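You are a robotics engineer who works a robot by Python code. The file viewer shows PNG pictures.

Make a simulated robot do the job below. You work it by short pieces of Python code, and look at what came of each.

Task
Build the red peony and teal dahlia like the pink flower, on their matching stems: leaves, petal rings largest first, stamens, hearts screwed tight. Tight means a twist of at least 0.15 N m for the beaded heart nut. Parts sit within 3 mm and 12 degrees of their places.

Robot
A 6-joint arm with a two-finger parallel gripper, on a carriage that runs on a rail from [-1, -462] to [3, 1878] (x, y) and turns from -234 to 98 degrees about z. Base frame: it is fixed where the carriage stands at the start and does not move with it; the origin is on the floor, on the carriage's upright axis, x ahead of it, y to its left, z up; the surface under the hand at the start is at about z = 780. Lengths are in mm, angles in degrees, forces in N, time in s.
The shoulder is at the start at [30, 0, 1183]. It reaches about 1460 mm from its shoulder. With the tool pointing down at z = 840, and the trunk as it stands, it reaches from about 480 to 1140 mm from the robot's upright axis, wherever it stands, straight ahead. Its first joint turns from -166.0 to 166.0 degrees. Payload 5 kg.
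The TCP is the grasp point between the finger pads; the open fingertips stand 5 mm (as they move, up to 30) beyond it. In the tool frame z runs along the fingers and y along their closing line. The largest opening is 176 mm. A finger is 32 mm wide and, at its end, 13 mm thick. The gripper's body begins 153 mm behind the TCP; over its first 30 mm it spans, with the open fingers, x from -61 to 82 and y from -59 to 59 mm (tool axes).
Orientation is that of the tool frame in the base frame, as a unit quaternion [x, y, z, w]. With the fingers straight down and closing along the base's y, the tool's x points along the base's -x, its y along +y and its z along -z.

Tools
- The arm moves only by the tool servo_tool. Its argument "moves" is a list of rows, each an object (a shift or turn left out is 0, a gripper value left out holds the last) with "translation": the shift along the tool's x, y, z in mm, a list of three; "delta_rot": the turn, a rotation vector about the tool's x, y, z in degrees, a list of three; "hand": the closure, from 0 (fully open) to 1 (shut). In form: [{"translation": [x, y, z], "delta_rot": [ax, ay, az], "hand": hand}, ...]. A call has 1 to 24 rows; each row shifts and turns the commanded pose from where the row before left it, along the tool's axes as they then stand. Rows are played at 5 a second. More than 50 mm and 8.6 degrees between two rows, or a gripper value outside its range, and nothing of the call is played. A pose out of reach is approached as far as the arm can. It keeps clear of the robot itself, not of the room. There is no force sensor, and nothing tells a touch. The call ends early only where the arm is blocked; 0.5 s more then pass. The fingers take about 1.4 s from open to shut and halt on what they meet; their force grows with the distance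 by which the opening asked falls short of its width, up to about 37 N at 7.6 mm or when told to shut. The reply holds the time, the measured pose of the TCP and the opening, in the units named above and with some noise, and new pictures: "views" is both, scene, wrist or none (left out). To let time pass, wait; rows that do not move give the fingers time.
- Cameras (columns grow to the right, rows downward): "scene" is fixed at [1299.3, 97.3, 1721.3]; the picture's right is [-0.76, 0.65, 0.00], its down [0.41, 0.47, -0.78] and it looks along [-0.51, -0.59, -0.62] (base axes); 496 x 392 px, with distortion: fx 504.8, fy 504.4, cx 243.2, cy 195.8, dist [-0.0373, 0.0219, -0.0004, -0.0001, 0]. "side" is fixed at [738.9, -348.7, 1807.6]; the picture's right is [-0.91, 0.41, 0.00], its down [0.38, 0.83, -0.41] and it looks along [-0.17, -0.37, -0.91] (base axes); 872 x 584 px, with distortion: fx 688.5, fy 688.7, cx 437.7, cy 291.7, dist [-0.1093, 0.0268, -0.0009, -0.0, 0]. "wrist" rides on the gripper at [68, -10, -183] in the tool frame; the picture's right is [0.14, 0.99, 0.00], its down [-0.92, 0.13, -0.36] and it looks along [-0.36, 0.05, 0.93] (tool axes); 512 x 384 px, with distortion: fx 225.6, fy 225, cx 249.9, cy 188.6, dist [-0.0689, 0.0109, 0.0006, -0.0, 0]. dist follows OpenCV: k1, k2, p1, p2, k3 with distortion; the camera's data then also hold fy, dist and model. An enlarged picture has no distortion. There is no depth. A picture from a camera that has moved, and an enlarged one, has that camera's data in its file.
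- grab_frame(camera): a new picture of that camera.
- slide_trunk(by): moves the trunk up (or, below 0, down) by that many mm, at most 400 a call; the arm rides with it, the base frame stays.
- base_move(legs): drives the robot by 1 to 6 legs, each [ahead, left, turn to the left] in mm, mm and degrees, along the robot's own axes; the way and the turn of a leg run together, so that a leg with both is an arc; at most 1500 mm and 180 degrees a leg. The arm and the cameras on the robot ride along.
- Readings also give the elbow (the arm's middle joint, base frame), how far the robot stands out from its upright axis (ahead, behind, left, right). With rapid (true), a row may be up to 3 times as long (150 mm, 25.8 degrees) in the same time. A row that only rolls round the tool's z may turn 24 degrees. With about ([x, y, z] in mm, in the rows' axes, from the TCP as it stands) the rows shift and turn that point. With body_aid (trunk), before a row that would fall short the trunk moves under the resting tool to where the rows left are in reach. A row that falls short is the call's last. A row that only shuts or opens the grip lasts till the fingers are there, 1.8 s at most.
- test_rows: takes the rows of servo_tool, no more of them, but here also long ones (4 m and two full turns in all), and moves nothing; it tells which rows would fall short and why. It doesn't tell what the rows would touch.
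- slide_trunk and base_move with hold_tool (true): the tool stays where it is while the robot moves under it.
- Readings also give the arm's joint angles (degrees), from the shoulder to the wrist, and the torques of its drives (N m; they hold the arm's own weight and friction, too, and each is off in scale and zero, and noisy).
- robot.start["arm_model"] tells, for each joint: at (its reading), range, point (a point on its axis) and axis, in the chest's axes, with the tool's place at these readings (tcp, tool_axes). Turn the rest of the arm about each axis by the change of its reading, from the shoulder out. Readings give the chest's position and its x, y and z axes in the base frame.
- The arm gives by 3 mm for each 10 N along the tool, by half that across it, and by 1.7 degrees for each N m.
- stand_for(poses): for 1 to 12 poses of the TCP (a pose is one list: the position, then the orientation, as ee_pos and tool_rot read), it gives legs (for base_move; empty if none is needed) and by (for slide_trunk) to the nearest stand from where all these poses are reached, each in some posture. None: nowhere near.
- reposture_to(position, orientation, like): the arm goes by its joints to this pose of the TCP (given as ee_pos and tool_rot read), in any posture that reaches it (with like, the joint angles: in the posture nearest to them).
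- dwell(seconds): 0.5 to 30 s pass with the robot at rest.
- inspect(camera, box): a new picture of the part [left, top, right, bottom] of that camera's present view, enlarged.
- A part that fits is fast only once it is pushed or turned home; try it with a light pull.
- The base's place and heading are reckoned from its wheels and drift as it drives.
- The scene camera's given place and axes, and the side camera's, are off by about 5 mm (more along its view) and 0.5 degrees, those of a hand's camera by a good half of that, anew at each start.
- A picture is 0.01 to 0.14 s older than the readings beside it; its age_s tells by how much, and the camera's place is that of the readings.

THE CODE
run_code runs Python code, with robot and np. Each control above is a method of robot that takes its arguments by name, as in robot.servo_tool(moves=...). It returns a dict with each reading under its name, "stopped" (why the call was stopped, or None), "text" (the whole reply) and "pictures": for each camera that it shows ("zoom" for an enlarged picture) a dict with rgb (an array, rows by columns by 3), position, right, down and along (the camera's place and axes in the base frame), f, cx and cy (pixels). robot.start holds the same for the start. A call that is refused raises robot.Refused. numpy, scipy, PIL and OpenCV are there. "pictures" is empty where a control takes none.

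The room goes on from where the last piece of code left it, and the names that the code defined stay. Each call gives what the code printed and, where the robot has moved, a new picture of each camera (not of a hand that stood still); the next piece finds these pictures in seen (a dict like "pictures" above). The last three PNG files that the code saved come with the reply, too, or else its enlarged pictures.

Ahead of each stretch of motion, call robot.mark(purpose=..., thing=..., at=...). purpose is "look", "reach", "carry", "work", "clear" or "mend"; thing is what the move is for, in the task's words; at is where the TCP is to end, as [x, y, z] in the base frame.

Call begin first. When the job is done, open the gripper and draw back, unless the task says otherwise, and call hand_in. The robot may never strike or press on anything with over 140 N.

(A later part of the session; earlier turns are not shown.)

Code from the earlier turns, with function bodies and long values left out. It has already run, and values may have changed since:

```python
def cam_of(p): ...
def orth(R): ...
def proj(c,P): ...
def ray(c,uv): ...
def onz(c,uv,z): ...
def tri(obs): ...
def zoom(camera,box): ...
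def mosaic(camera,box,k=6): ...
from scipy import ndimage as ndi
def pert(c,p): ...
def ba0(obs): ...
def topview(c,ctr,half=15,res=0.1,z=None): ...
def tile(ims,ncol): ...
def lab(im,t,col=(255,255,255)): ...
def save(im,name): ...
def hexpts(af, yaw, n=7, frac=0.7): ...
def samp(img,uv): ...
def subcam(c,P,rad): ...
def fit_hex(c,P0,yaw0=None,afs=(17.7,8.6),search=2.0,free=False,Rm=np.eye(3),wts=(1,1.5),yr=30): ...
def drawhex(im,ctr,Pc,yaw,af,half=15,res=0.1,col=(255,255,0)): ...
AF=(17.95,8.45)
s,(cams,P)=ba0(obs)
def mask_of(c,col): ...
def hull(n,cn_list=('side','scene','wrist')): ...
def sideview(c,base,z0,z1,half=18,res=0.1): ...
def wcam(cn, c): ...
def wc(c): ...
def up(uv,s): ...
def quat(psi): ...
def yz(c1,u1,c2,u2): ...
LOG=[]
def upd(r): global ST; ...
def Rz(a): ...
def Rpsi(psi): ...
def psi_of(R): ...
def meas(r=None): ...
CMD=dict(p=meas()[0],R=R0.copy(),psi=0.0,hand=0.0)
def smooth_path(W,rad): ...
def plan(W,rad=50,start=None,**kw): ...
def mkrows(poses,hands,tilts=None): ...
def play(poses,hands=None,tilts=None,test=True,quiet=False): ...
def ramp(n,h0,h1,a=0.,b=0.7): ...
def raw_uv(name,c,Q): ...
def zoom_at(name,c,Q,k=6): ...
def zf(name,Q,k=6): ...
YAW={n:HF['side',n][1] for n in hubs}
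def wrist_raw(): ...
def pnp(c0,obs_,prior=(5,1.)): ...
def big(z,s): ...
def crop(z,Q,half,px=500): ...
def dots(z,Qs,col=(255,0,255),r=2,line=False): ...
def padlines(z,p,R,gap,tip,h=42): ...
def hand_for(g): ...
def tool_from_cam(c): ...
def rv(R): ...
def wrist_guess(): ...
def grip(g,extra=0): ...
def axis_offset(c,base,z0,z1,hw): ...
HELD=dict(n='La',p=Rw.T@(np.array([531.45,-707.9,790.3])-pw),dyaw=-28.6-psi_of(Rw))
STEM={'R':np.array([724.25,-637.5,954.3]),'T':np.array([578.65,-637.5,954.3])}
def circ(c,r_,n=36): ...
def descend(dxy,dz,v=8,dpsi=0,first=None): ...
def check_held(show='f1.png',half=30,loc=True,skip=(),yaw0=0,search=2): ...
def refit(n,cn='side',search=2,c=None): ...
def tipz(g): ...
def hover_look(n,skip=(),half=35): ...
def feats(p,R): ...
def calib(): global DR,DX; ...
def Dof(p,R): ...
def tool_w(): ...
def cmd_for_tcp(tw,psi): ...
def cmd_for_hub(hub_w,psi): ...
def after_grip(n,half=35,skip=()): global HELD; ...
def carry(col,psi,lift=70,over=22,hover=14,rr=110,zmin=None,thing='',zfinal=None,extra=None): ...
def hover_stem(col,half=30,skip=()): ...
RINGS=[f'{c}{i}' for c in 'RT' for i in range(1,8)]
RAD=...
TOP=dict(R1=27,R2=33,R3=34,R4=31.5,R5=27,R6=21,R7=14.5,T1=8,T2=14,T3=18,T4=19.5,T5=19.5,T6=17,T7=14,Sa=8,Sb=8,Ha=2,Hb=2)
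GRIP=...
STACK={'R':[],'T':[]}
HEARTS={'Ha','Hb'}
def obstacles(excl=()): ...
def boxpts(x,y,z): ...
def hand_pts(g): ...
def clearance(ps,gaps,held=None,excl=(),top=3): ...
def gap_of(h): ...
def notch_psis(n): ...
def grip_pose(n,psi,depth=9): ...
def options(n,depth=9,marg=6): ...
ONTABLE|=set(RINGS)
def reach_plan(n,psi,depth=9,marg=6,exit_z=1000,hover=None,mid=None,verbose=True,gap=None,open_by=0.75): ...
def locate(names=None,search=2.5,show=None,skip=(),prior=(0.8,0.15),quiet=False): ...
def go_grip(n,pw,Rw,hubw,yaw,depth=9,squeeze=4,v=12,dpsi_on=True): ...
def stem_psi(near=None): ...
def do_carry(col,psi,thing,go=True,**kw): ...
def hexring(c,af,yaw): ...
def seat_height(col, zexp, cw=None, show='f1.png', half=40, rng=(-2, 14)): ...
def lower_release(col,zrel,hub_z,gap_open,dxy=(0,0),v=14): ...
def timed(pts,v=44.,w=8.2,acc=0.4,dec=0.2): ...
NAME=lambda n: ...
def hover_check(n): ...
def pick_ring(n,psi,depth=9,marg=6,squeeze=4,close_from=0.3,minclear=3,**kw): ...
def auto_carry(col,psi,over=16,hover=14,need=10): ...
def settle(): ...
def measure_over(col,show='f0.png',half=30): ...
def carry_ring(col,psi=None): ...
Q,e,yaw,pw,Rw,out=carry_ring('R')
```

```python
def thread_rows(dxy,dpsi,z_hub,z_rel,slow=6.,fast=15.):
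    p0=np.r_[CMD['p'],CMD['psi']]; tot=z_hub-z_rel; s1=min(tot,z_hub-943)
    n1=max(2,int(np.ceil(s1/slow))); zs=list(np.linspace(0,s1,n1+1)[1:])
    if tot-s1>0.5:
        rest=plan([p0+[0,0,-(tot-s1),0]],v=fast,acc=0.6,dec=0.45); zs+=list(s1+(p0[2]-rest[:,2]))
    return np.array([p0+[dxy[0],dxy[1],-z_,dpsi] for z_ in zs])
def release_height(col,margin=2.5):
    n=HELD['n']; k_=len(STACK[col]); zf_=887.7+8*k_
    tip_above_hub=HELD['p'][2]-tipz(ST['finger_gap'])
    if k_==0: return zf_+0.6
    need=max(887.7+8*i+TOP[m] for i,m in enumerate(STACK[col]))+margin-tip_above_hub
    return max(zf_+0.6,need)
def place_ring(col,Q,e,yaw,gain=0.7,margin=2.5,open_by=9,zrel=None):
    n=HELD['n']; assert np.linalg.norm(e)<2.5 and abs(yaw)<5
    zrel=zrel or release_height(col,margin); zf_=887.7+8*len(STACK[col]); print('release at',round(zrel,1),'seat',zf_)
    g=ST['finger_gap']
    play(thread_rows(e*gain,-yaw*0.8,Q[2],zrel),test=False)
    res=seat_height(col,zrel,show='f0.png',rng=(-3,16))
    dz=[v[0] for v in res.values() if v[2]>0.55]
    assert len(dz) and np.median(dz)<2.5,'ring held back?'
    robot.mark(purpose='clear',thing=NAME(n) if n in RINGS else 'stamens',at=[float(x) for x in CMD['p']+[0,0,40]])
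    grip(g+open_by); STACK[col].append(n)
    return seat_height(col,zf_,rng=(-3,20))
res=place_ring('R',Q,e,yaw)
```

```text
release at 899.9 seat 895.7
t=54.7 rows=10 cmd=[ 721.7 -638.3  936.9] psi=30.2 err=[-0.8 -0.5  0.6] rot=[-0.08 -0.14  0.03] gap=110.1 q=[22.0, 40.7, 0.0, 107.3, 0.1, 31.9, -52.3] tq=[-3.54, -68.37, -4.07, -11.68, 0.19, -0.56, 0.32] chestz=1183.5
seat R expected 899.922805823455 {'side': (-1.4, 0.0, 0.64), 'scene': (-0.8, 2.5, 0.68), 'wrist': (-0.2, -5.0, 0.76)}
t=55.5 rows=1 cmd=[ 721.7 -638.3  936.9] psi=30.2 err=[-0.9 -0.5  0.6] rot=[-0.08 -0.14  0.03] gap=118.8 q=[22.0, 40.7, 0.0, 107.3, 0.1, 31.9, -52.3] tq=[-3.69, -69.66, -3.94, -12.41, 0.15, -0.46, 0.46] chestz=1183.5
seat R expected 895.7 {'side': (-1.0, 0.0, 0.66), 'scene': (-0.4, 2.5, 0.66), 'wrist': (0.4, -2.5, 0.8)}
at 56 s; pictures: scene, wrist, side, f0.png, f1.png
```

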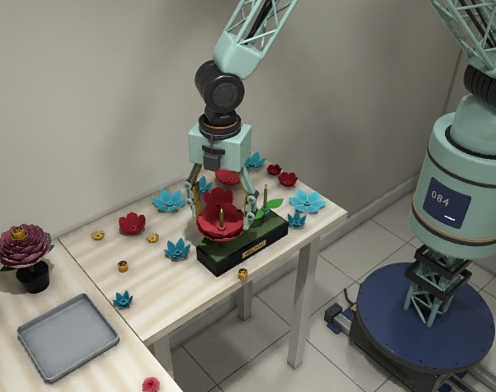

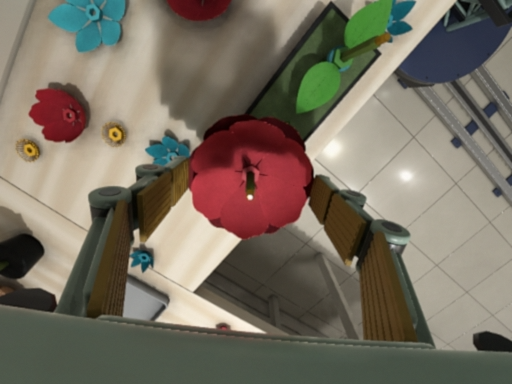

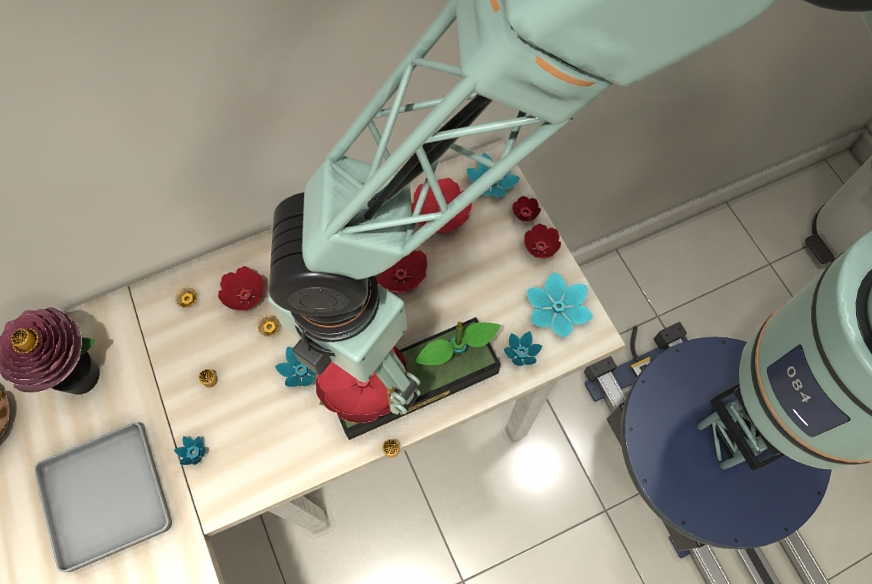

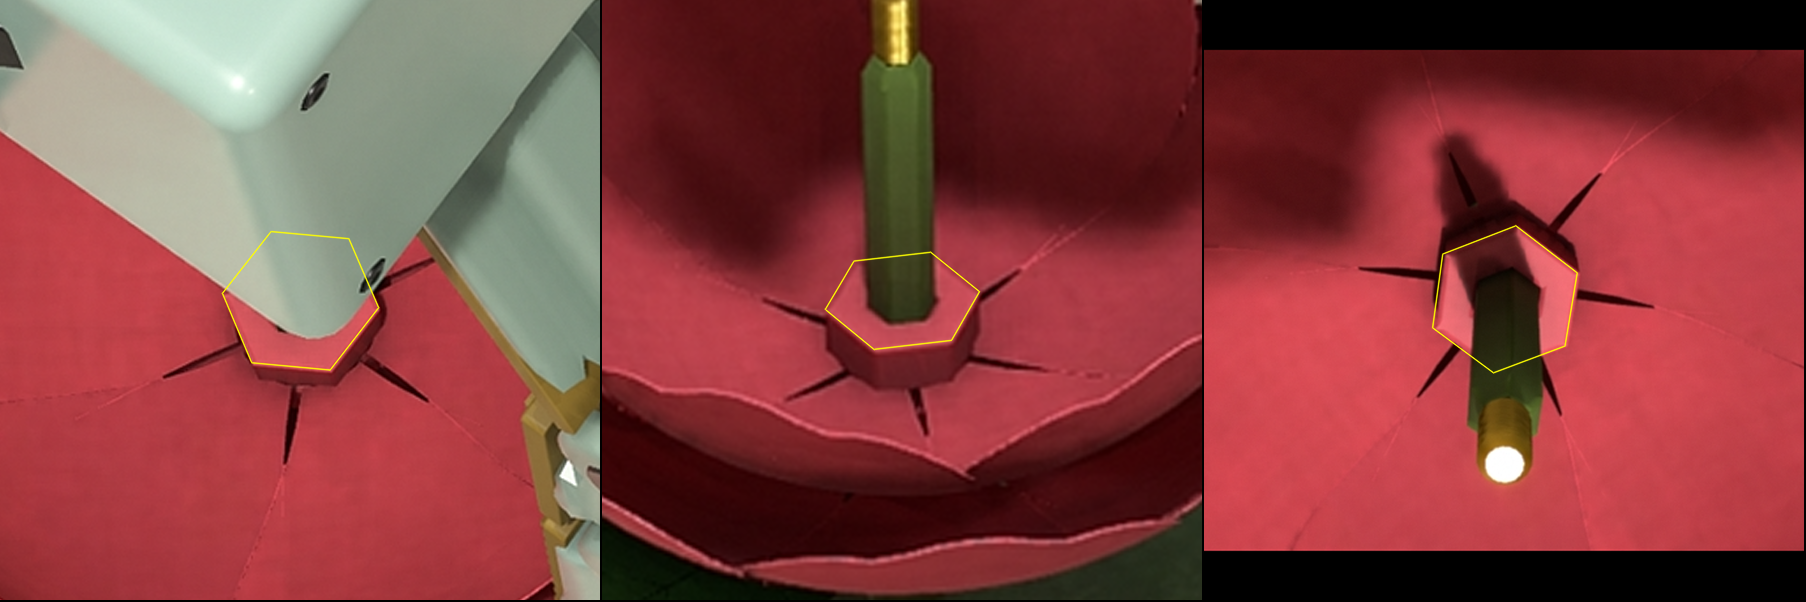

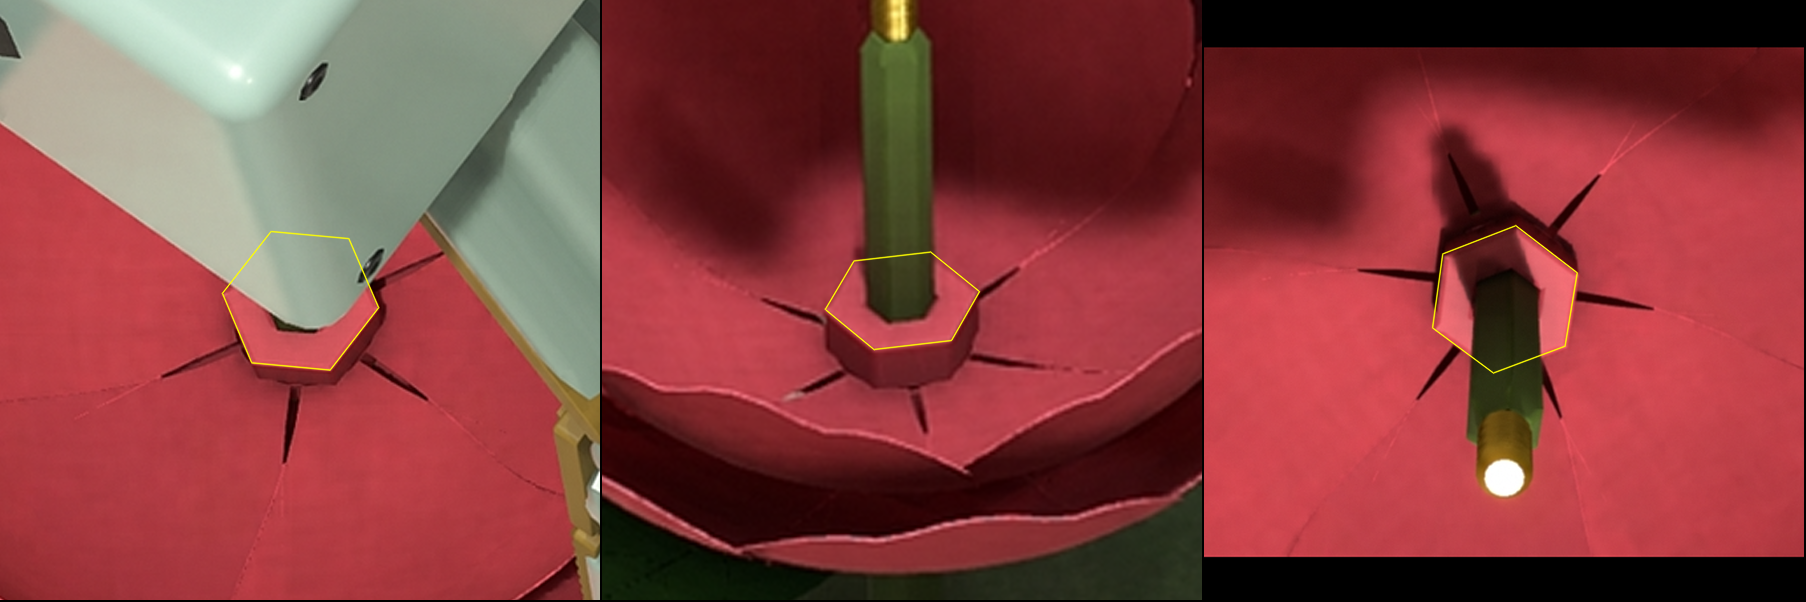

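```python
def play(poses,hands=None,tilts=None,test=True,quiet=False):
    if hands is None: hands=[None]*len(poses)
    rows,states=mkrows(poses,hands,tilts)
    for a in range(0,len(rows),24):
        if test and len(rows[a:a+24])>3:
            t=robot.test_rows(moves=rows[a:a+24])['text']
            assert t.startswith('every row is in reach'),t
        r=upd(robot.servo_tool(moves=rows[a:a+24]))
        for p,R,ps,h in states[a:a+24]:
            CMD.update(p=p,R=R,psi=ps)
            if h is not None: CMD['hand']=h
        LOG[-1]['cmd']=dict(CMD)
        if r['stopped']: print(r['text']); raise RuntimeError('stopped')
    pm,Rm=meas()
    print(f"t={r['t']} rows={len(rows)} cmd={CMD['p'].round(1)} psi={CMD['psi']:.1f} err={(pm-CMD['p']).round(1)} gap={r['finger_gap']} q7={r['joint angles'][6]} tq7={r['joint torques'][6]} chestz={r['chest position'][2]}")
    return r
def auto_reach(n,psi,depth=9,marg=6,need=10,t=None,g=None,hover=None,close_from=0.3):
    calib()
    if t is None:
        y,zc=GRIP[n]; g=2*(y+marg); t=grip_pose(n,psi,depth); hover=TOP[n]-zc+depth+6
    p0=np.r_[CMD['p'],CMD['psi']]; h=t+[0,0,hover,0]; d=t[:2]-p0[:2]; L=np.linalg.norm(d); best=None
    g0=gap_of(CMD['hand'])
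    base=dict((a,b) for a,b,_ in clearance(np.array([p0+[0,0,80,0]]),[g0],excl=(n,),top=40))
    sv=dict(CMD); CMD.update(p=h[:3]+[0,0,150],psi=h[3]); b2=clearance(np.array([h]),[g],excl=(n,),top=40); CMD.update(sv)
    for a,b,_ in b2: base[a]=min(base.get(a,99),b)
    for z0 in(985,1000,1015):
        z0=max(z0,p0[2]+22)
        for mid in(70,120,180,250):
            for up_ in(50,100):
                f=min(0.9,mid/L)
                W=[[p0[0],p0[1],z0,p0[3]],[*(p0[:2]+d*f),z0,p0[3]+(t[3]-p0[3])*max(f,0.5)],h+[0,0,up_,0],h]
                ps=plan(W,rad=[min(30,(z0-p0[2])*0.55),55,40])
                hs=ramp(len(ps),CMD['hand'],hand_for(g),close_from if g<g0 else 0.12,0.75)
                cl=clearance(ps,[gap_of(x) for x in hs],excl=(),top=40)
                m=min(c-min(need,base.get(a,99)-0.7,4 if a==n else 99) for a,c,s in cl)
                ln=np.linalg.norm(np.diff(np.vstack([p0,ps])[:,:3],axis=0),axis=1).sum()
                key=(min(m,0),-len(ps),-ln)
                if best is None or key>best[0]: best=(key,ps,hs,cl[:5],z0,mid,up_)
    print('reach',best[4:],len(best[1]),'rows',best[3]); assert best[0][0]>-1.5
    return best[1],best[2],t
def pick_ring(n,psi,depth=9,marg=6,squeeze=4):
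    ps,hs,t=auto_reach(n,psi,depth,marg)
    robot.mark(purpose='reach',thing=NAME(n),at=[float(x) for x in t[:3]])
    play(ps,hs)
    cw,pw,Rw,a=hover_check(n)
    go_grip(n,pw,Rw,a[0],(YAW[n]+a[1])/2,depth=depth,squeeze=squeeze)
    return after_grip(n,half=max(40,RAD[n]+22))
cw,pw,Rw=pick_ring('T1',10.1,depth=7.5)
```

```text
reach (985, 70, 50) 14 rows [('onR2', 1.7, 0.6), ('onR1', 3.3, 0.0), ('T1', 7.8, 14.0), ('R6', 13.9, 13.0), ('leafT', 39.5, 7.6)]
t=58.6 rows=14 cmd=[ 386.  -654.2  827.4] psi=9.9 err=[ 0.6 -0.1  1.4] gap=106.8 q7=-50.4 tq7=0.55 chestz=1183.5
PnP [-0.2  -0.35  0.64  0.06  0.09 -0.01] {'R3': 0.05, 'R6': 0.04, 'R7': 0.04, 'T4': 0.03, 'T6': 0.02}
F-cmd [3.72 0.08 3.22]
refit T1 wrist: d=[-0.09 -0.14] dyaw=0.3 score=2.09
dw [  0.43   0.06 -19.05] dpsi 0.2
t=60.5 rows=5 cmd=[ 386.5 -654.1  808.4] psi=10.1 err=[-0.9 -0.7  1.1] gap=95.1 q7=-50.3 tq7=0.37 chestz=1183.5
PnP [-0.93  0.23  0.52 -0.03  0.05 -0.19] {'R3': 0.01, 'R6': 0.04, 'R7': 0.06, 'T6': 0.0}
F-cmd [3.24 0.18 3.13] [ 0.03  0.24 -0.06]
refit T1 wrist: d=[-0.27  0.09] dyaw=0.4 score=2.18
refit T1 side: d=[-0.15  0.02] dyaw=0.4 score=1.78
refit T1 scene: d=[0.02 0.16] dyaw=-1.6 score=1.90
HELD [-0.4   0.05 21.22] 0.5
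at 60 s; pictures: scene, wrist, side, f1.png
```

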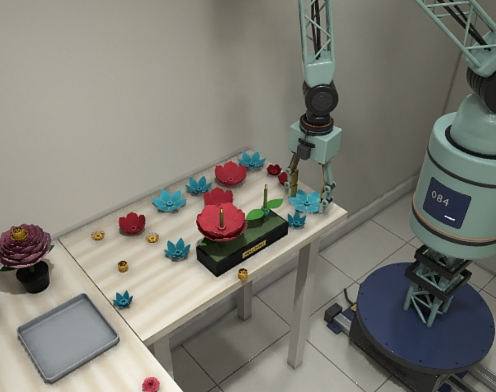

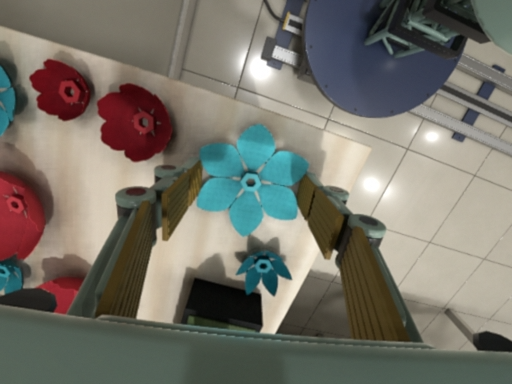

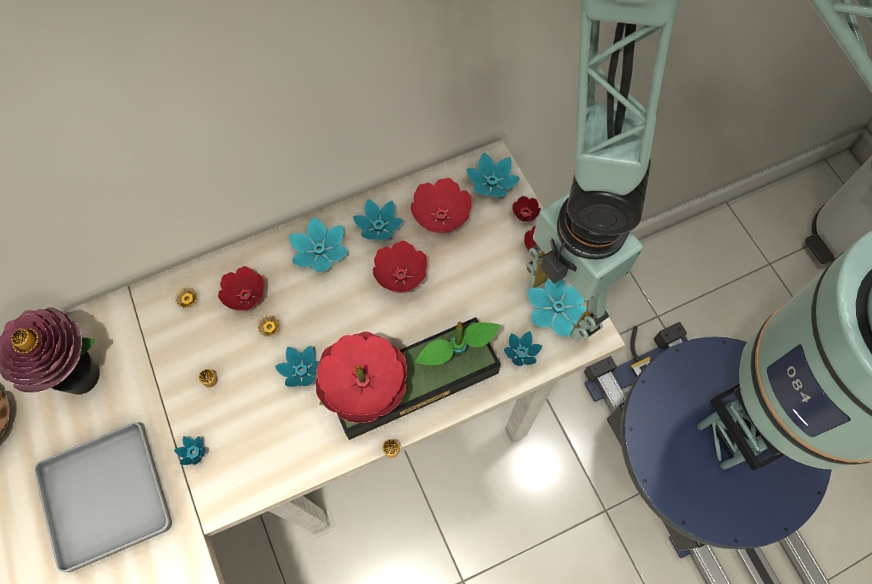

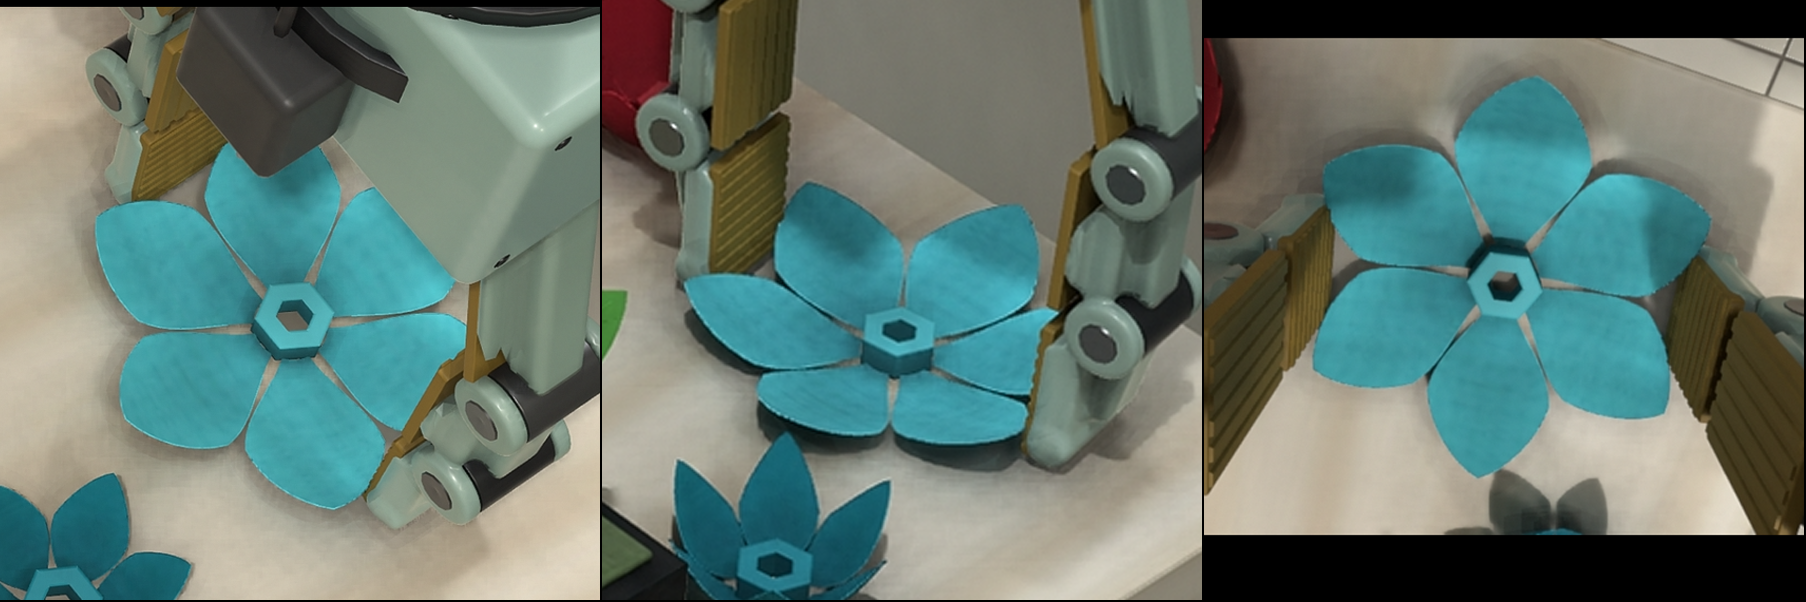

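```python
Q,e,yaw,pw,Rw,out=carry_ring('T')
assert np.linalg.norm(e)<1.5 and abs(Q[2]-968.3)<1.5
res=place_ring('T',Q,e,yaw)
```

```text
carry (60, 70) 11 rows [('stemT', 7.8, 11.0), ('R6', 10.8, 0.0), ('T6', 15.6, 0.0), ('leafT', 34.1, 3.6)]
t=62.9 rows=12 cmd=[ 575.3 -638.3  986.6] psi=-0.6 err=[-1.4 -1.1  0.8] gap=95.1 q7=-26.7 tq7=0.42 chestz=1183.5
PnP [-1.21 -0.85 -0.29  0.09 -0.13 -0.03] {'R3': 0.04, 'R4': 0.03, 'Sa': 0.06, 'T2': 0.07, 'T4': 0.04, 'T5': 0.05, 'T6': 0.06}
F-cmd [2.26 0.16 2.78] [0.15 0.07 0.09]
hub predicted [ 577.92 -638.07  968.2 ]
  side [ 577.82 -638.16  968.2 ] -0.8 1.86
  scene [ 578.03 -638.19  968.2 ] -0.5 2.03
  wrist [ 577.98 -638.05  968.2 ] -0.7 2.25
hub [ 577.94 -638.13  968.24] [0.12 0.12 0.07] corr [0.71 0.63] yaw -0.7
release at 888.3 seat 887.7
t=65.5 rows=11 cmd=[ 575.8 -637.9  906.7] psi=-0.0 err=[0.1 0.3 0.9] gap=95.1 q7=-27.2 tq7=0.46 chestz=1183.5
seat T expected 888.3000000000001 {'side': (-0.8, 0.0, 0.61), 'scene': (-0.2, 0.0, 0.71), 'wrist': (1.6, 5.0, 0.57)}
t=66.3 rows=1 cmd=[ 575.8 -637.9  906.7] psi=-0.0 err=[0.  0.2 1. ] gap=103.9 q7=-27.2 tq7=0.42 chestz=1183.5
seat T expected 887.7 {'side': (-0.4, 0.0, 0.62), 'scene': (0.0, 0.0, 0.7), 'wrist': (1.4, 5.0, 0.55)}
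at 66 s; pictures: scene, wrist, side, f0.png, f1.png
```

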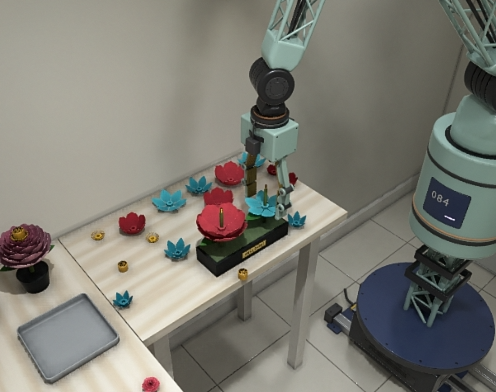

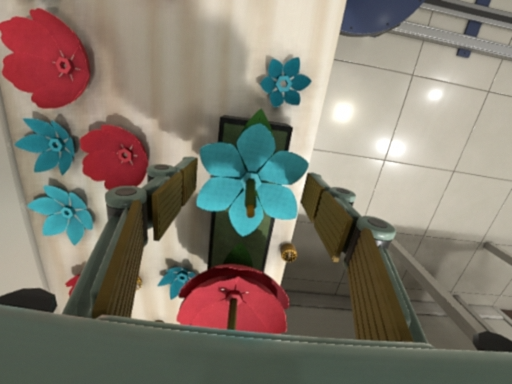

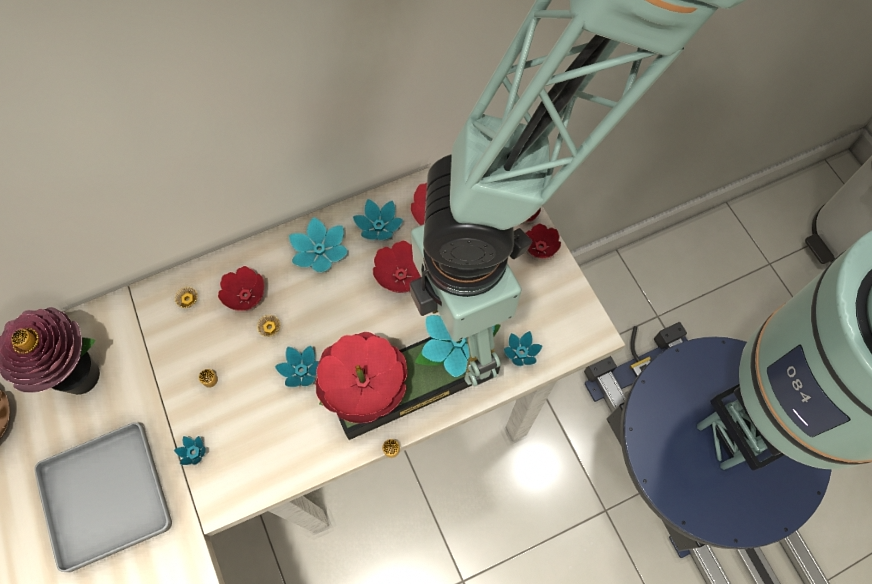

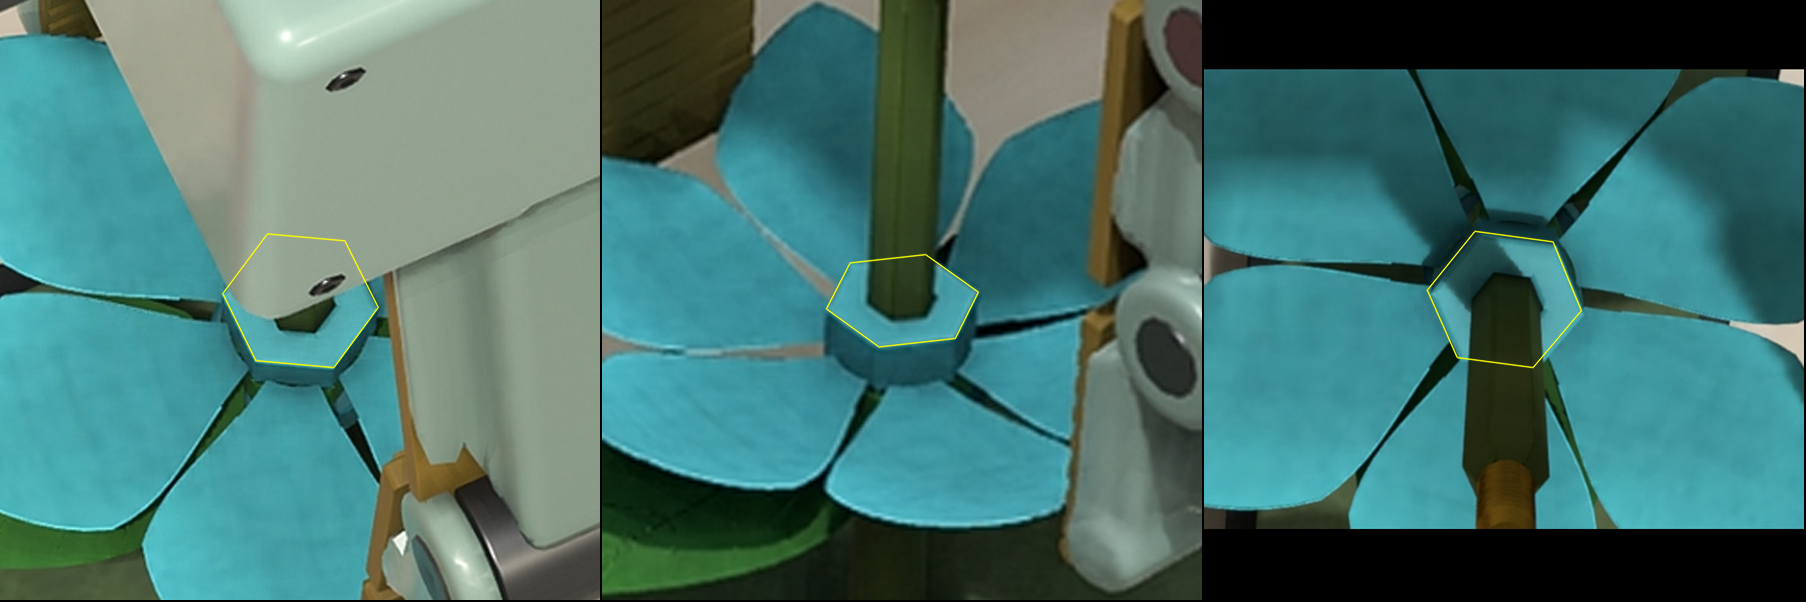

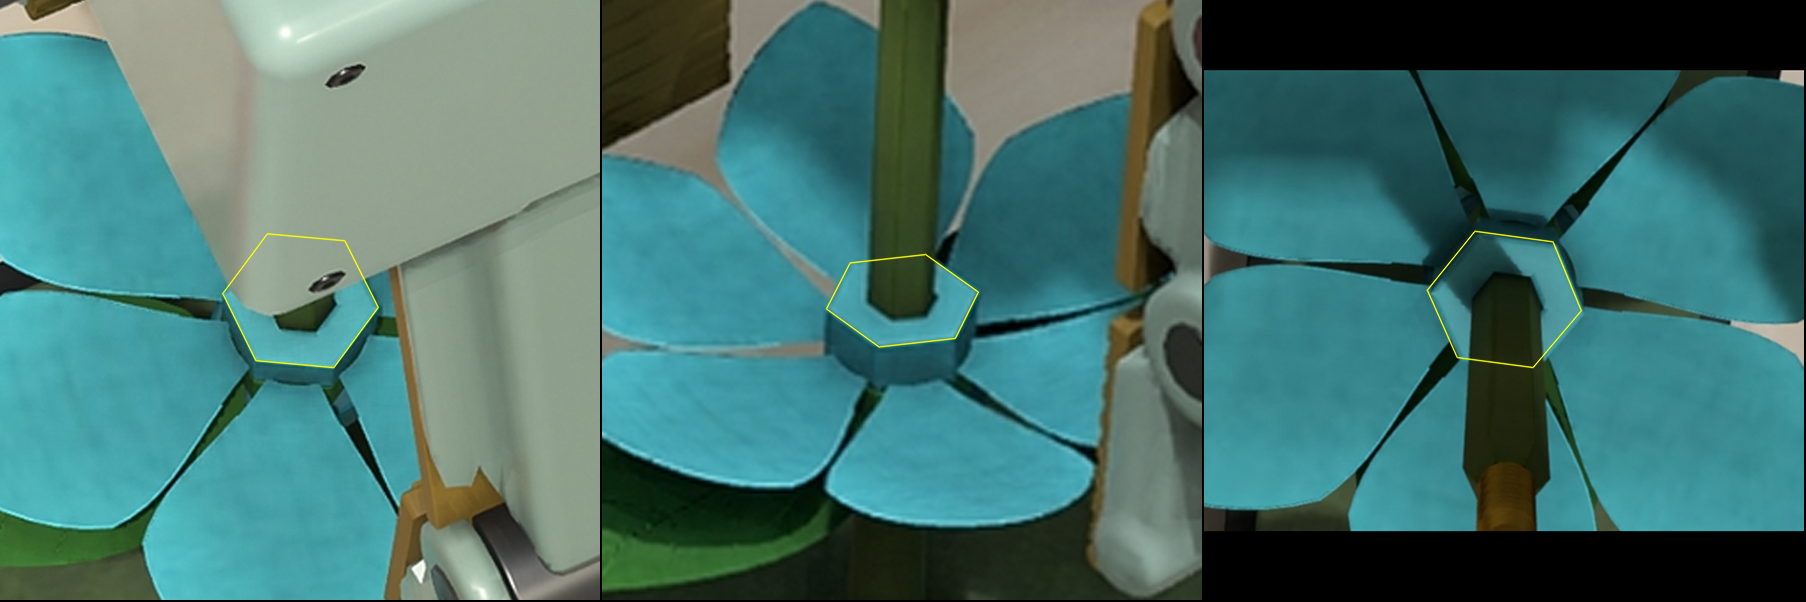

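```python
def hand_pts(g):
    t=tipz(g); L=[]
    for s in(-1,1):
        L+=[boxpts((-16,16),(s*g/2,s*(g/2+13)),(t,t-20,t-45)),boxpts((-20.5,20.5),(s*(g/2+7),s*(g/2+30)),(t-40,t-52,t-90,t-102)),boxpts((-20.5,20.5),(s*(g/2+13),s*(g/2+23)),(t-33,))]
    L+=[boxpts((-37,37),(-59,59),(-153,-231)),boxpts((-61,-37),(-16,16),(-160,-200)),boxpts((37,91),(-28,8),(-165,-220)),circ([0,0,-333],70,24)]
    return np.vstack(L)
cw,pw,Rw=pick_ring('R3',-9.7,marg=5.5)
```

```text
reach (1000, 70, 50) 13 rows [('onT1', -3.7, 0.0), ('R3', 8.3, 13.0), ('wall', 14.7, 12.0), ('stemT', 16.4, 4.6), ('leafT', 34.8, 0.0)]
t=69.2 rows=13 cmd=[ 486.8 -887.5  852.8] psi=-9.9 err=[ 1.5 -0.2 -0.4] gap=108.9 q7=-39.5 tq7=0.42 chestz=1183.5
PnP [ 0.39 -1.18  0.4   0.19 -0.    0.2 ] {'R4': 0.08, 'R6': 0.05, 'R7': 0.07, 'T2': 0.02, 'T3': 0.07, 'T4': 0.04, 'T6': 0.06}
F-cmd [4.57 1.14 3.03]
refit R3 wrist: d=[-0.07 -0.  ] dyaw=1.3 score=2.00
dw [ -0.46   0.37 -23.34] dpsi 0.48
t=70.7 rows=5 cmd=[ 486.3 -887.1  829.5] psi=-9.4 err=[ 3.2 -0.6  1.7] gap=98.0 q7=-40.0 tq7=0.43 chestz=1183.5
PnP [ 0.69 -1.21  1.42  0.08 -0.05  0.23] {'R4': 0.09, 'R6': 0.03, 'R7': 0.06, 'T3': 0.08, 'T4': 0.06}
F-cmd [5.03 0.83 4.16] [0.15 0.15 0.35]
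refit R3 wrist: d=[-0.36 -0.47] dyaw=0.9 score=2.04
refit R3 side: d=[-0.14 -0.56] dyaw=-1.6 score=1.21
refit R3 scene: d=[-0.35 -0.72] dyaw=0.4 score=1.87
HELD [ 0.57 -0.37 43.35] 0.2
at 71 s; pictures: scene, wrist, side, f1.png
```

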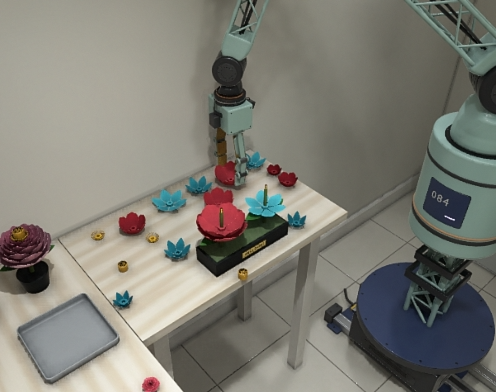

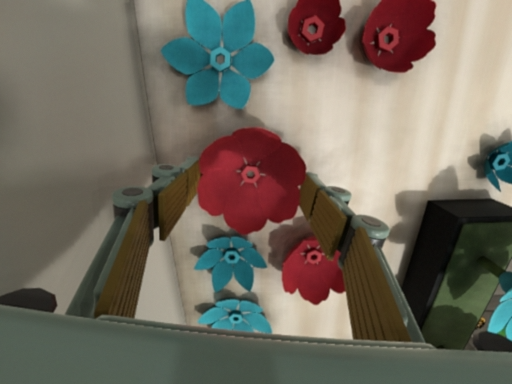

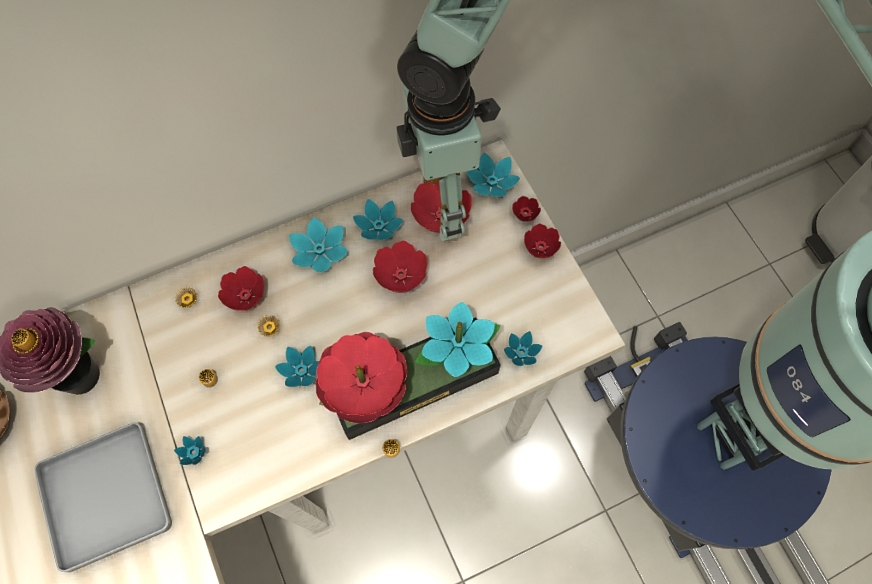

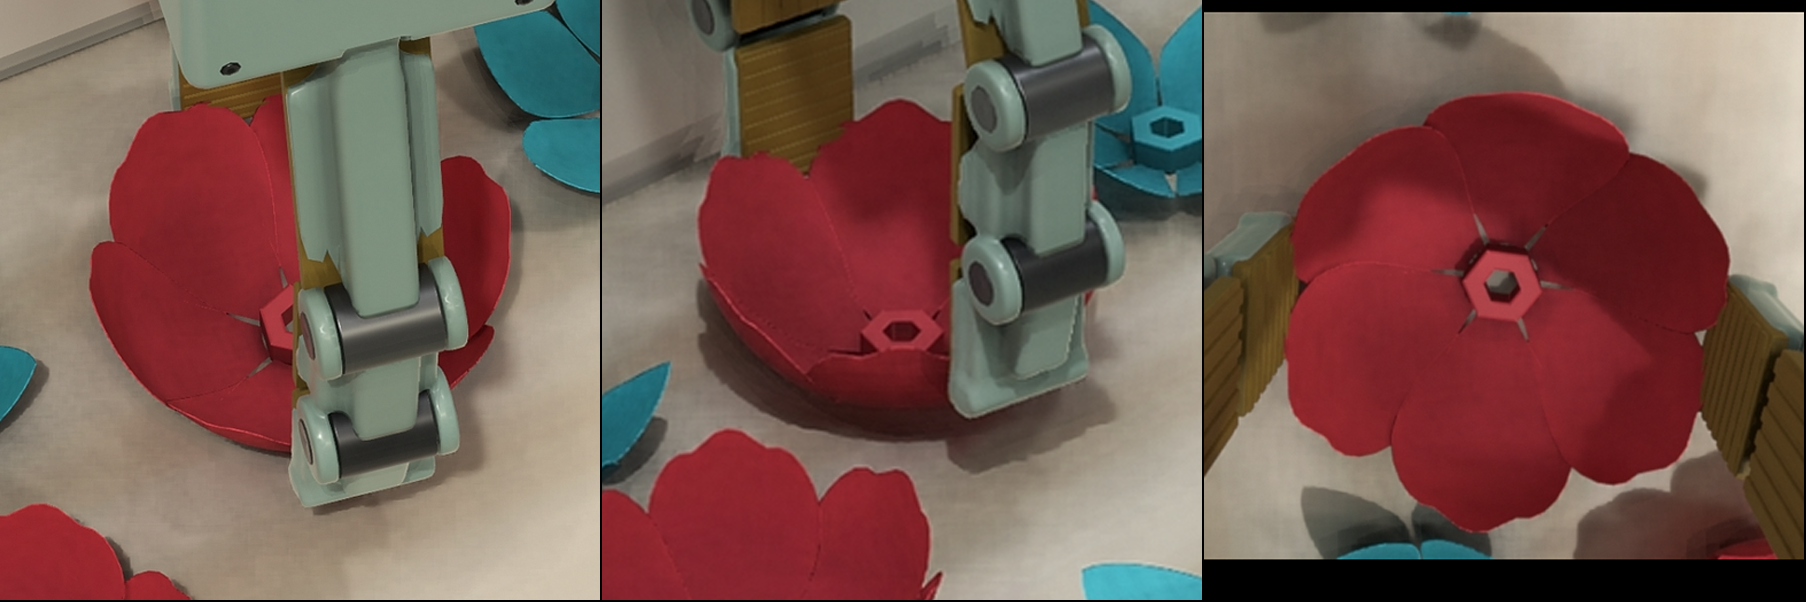

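```python
def seat_height(col,zexp,cw=None,show='f1.png',half=40,rng=(-2,14)):
    res={};ims=[]
    for cn in('side','scene','wrist'):
        Q=np.r_[STEM[col][:2],zexp]
        z=zf(cn,Q) if cn!='wrist' else zoom_at('wrist',cw or wrist_guess(),Q)
        c=subcam(z,Q+[0,0,5],30); px=np.linalg.norm(Q-c['pos'])/c['f']; img=ndi.gaussian_filter(np.log(c['rgb'].astype(np.float32)+12),(0.7,0.7,0))
        best=(0,0,0)
        for yaw in(-5,-2.5,0,2.5,5):
            p,N=hexpts(AF[0],yaw); d=max(0.25,px)
            for dz in np.arange(rng[0],rng[1],0.2):
                q=np.stack([p+N*d,p-N*d]); q=np.concatenate([q,np.zeros(q.shape[:-1]+(1,))],-1)+Q+[0,0,dz]
                v=samp(img,proj(c,q)); s=np.mean(np.sqrt(np.linalg.norm(v[0]-v[1],axis=-1)+.003))
                if s>best[0]: best=(s,dz,yaw)
        res[cn]=(round(best[1],1),best[2],round(float(best[0]),2))
        zc_=crop(z,Q,half,420); dots(zc_,hexring(Q,AF[0],0),(255,255,0),line=True); ims.append(zc_['rgb'])
    print('seat',col,'expected',round(zexp,1),{k_:tuple(float(x) for x in v) for k_,v in res.items()})
    if show: save(tile(ims,3),show)
    return res
def ring_to_stem(col,psi=None,**kw):
    Q,e,yaw,pw,Rw,out=carry_ring(col,psi)
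    assert np.linalg.norm(e)<1.8 and abs(Q[2]-968.3)<2
    return place_ring(col,Q,e,yaw,**kw)
res=ring_to_stem('R')
```

```text
carry (60, 70) 14 rows [('stemR', 7.7, 14.0), ('T3', 14.3, 0.0), ('T4', 14.9, 0.0), ('wall', 20.6, 1.0)]
t=73.8 rows=15 cmd=[ 722.7 -638.3 1008.6] psi=-0.4 err=[0.9 0.4 0.9] gap=98.0 q7=-21.1 tq7=0.61 chestz=1183.5
PnP [ 0.38  0.98  0.28 -0.14  0.02 -0.09] {'R4': 0.09, 'Sb': 0.06, 'T2': 0.07, 'T4': 0.03, 'T7': 0.05}
F-cmd [2.57 1.51 3.26] [-0.06  0.21  0.05]
hub predicted [ 724.57 -637.2   968.53]
  side [ 722.78 -639.29  968.53] -0.2 0.3
  scene [ 725.22 -637.07  968.53] 0.1 2.15
  wrist [ 724.54 -637.2   968.53] -0.3 2.01
hub [ 724.8  -637.31  968.12] [0.19 0.19] corr [-0.55 -0.19] yaw -0.3
release at 913.2 seat 903.7
t=76.1 rows=9 cmd=[ 722.3 -638.4  953.7] psi=-0.2 err=[-0.  -0.1  1.5] gap=98.0 q7=-21.4 tq7=0.34 chestz=1183.5
seat R expected 913.2 {'side': (3.2, -5.0, 0.22), 'scene': (0.6, 0.0, 0.74), 'wrist': (-1.0, 0.0, 0.74)}
t=76.6 rows=1 cmd=[ 722.3 -638.4  953.7] psi=-0.2 err=[-0.1 -0.1  1. ] gap=107.3 q7=-21.7 tq7=0.4 chestz=1183.5
seat R expected 903.7 {'side': (11.6, 0.0, 0.2), 'scene': (-0.4, 2.5, 0.77), 'wrist': (-1.4, 0.0, 0.68)}
at 77 s; pictures: scene, wrist, side, f0.png, f1.png
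```

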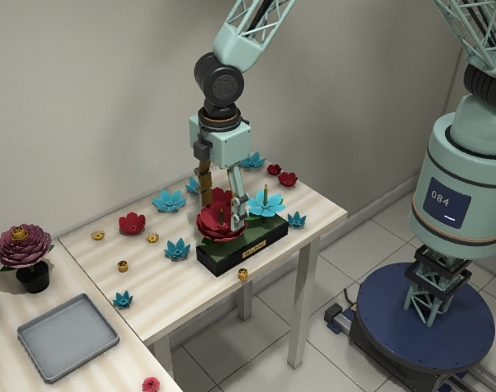

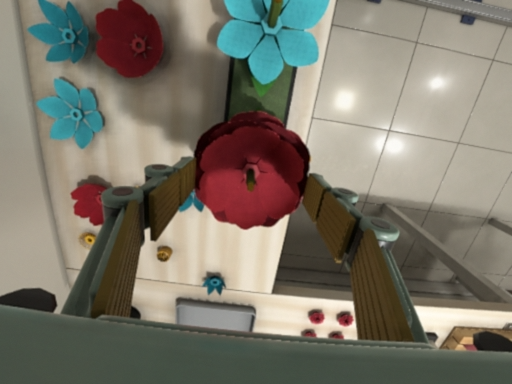

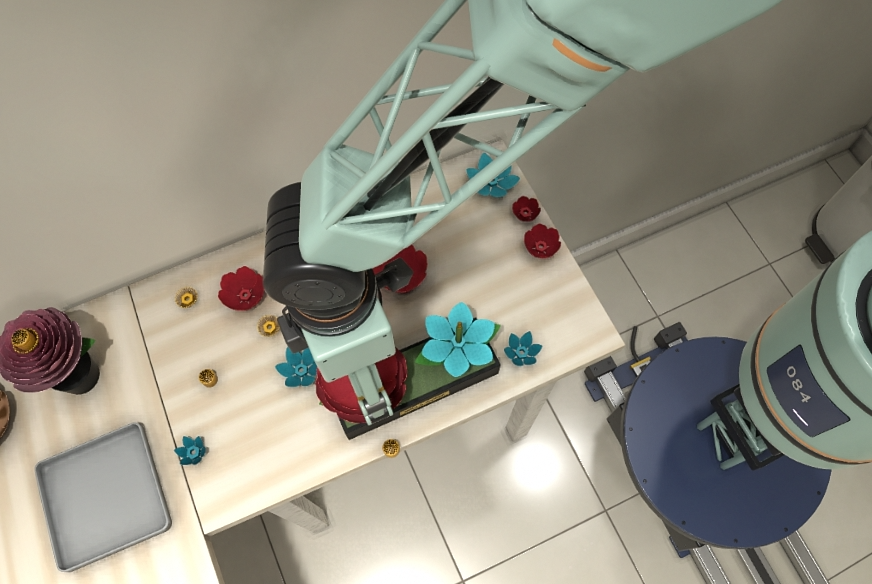

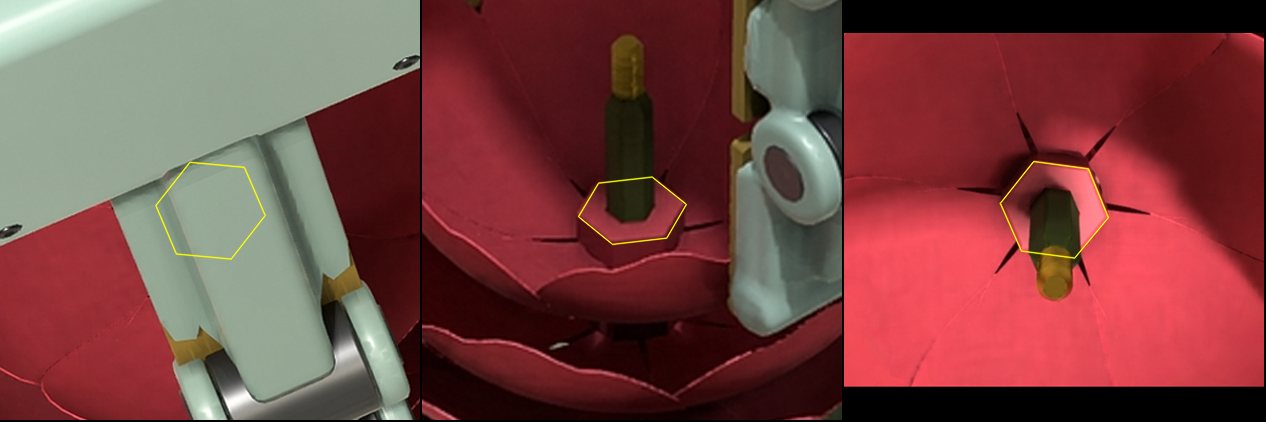

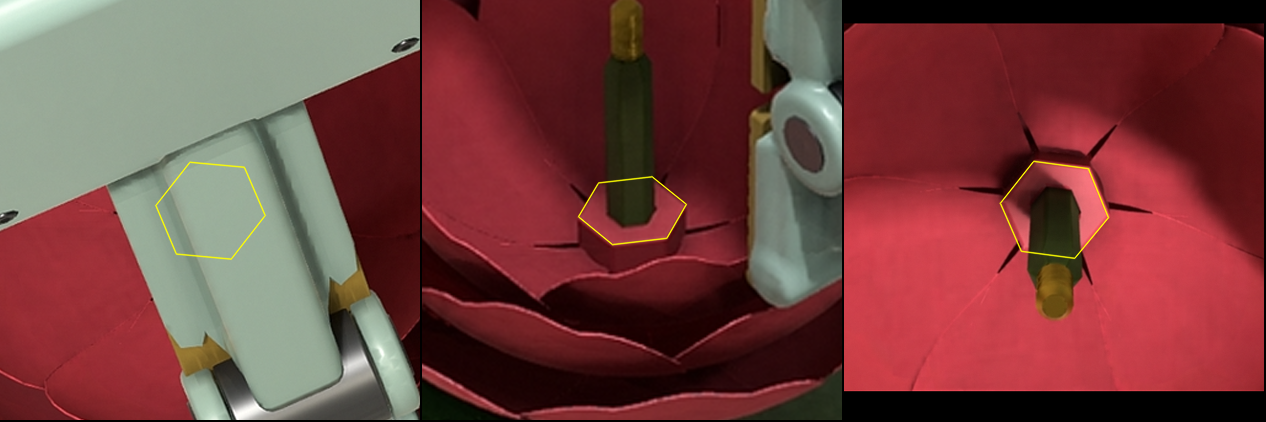

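```python
def after_grip(n,half=35,skip=()):
    global HELD
    cw=locate(skip=(n,)+tuple(skip),search=2.5,show=None)
    pw,Rw=tool_from_cam(cw); print('F-cmd',(pw-CMD['p']).round(2),rv(Rw@CMD['R'].T).round(2))
    a=refit(n,c=cw,search=3); b=refit(n,search=3); c_=refit(n,'scene',search=3)
    HELD=dict(n=n,p=Rw.T@(a[0]-pw),dyaw=a[1]-psi_of(Rw)); print('HELD',HELD['p'].round(2),round(HELD['dyaw'],1))
    zw=a[3] if half<=36 else zoom_at('wrist',cw,P[n],k=max(1.5,6*36/half))
    cr=[crop(z,P[n]+[0,0,10],half,420) for z in(b[3],c_[3],zw)]
    save(tile([z['rgb'] for z in cr],3),'f2.png')
    HELD['ok']=a[2]>1.55 and np.linalg.norm((a[0]-P[n])[:2])<2.5 and ST['finger_gap']>gap_of(CMD['hand'])+1.2
    return cw,pw,Rw
cw,pw,Rw=pick_ring('R4',-62.3)
assert HELD['ok']
res=ring_to_stem('R',-90)
```

```text
reach (1000, 70, 50) 13 rows [('onR3', 1.1, 0.0), ('onR2', 3.8, 0.0), ('R4', 8.5, 13.0), ('stemR', 16.5, 5.4), ('onR1', 17.8, 0.0)]
t=79.7 rows=13 cmd=[ 593.9 -812.6  851.4] psi=-62.5 err=[0.4 1.1 1.5] gap=98.0 q7=23.7 tq7=0.46 chestz=1183.5
PnP [-0.98 -0.25 -0.33  0.05 -0.2  -0.06] {'R7': 0.04, 'T2': 0.06, 'T3': 0.04, 'T4': 0.09, 'T5': 0.0}
F-cmd [3.6  1.38 3.08]
refit R4 wrist: d=[0.13 0.04] dyaw=-0.2 score=1.89
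dw [  0.53   0.24 -21.26] dpsi 0.04
t=81.5 rows=5 cmd=[ 594.4 -812.4  830.1] psi=-62.5 err=[ 0.6 -0.1  0.8] gap=85.2 q7=23.7 tq7=0.39 chestz=1183.5
PnP [-1.03 -0.79 -0.13  0.05 -0.2  -0.1 ] {'R7': 0.03, 'Sa': 0.01, 'T2': 0.01, 'T3': 0.05, 'T4': 0.04, 'T5': 0.01}
F-cmd [3.5  0.87 3.28] [ 0.13 -0.01  0.04]
refit R4 wrist: d=[-0.45 -0.22] dyaw=-0.2 score=1.98
refit R4 side: d=[-0.59 -0.2 ] dyaw=0.2 score=1.95
refit R4 scene: d=[ 1.94 -1.3 ] dyaw=-4.3 score=0.30
HELD [ 0.36 -0.36 43.1 ] 29.9
carry (60, 70) 11 rows [('stemR', 7.7, 11.0), ('T4', 14.2, 0.0), ('onR3', 22.3, 11.0), ('onR2', 26.7, 4.8)]
t=84.1 rows=12 cmd=[ 722.3 -639.1 1008.3] psi=-90.0 err=[ 0.4 -0.5  0.5] gap=85.2 q7=68.0 tq7=0.58 chestz=1183.5
PnP [-0.34 -1.25 -0.01  0.04 -0.12 -0.05] {'R5': 0.08, 'R6': 0.04, 'R7': 0.06, 'Sa': 0.07, 'Sb': 0.02, 'T2': 0.15, 'T3': 0.05, 'T4': 0.13, 'T6': 0.13, 'T7': 0.1}
F-cmd [2.44 0.03 3.02] [0.12 0.06 0.08]
hub predicted [ 724.32 -638.6   968.26]
  side [ 724.17 -638.46  968.26] 1.1 2.01
  scene [ 724.56 -638.56  968.26] 1.4 1.93
  wrist [ 724.32 -638.56  968.26] 0.6 2.03
hub [ 724.3  -638.66  968.01] [0.17 0.15 0.04] corr [-0.05  1.16] yaw 0.8
release at 924.1 seat 911.7
t=86.0 rows=8 cmd=[ 722.2 -638.3  964.4] psi=-90.7 err=[1.4 0.7 0.8] gap=85.2 q7=68.5 tq7=0.41 chestz=1183.5
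seat R expected 924.1 {'side': (-0.4, 0.0, 0.61), 'scene': (-0.2, 2.5, 0.61), 'wrist': (-1.8, 0.0, 0.85)}
t=86.5 rows=1 cmd=[ 722.2 -638.3  964.4] psi=-90.7 err=[1.3 0.6 0.8] gap=94.0 q7=68.5 tq7=0.4 chestz=1183.5
seat R expected 911.7 {'side': (-0.8, 0.0, 0.63), 'scene': (-0.6, 2.5, 0.62), 'wrist': (-3.0, 2.5, 0.79)}
at 87 s; pictures: scene, wrist, side, f2.png, f0.png, f1.png
```

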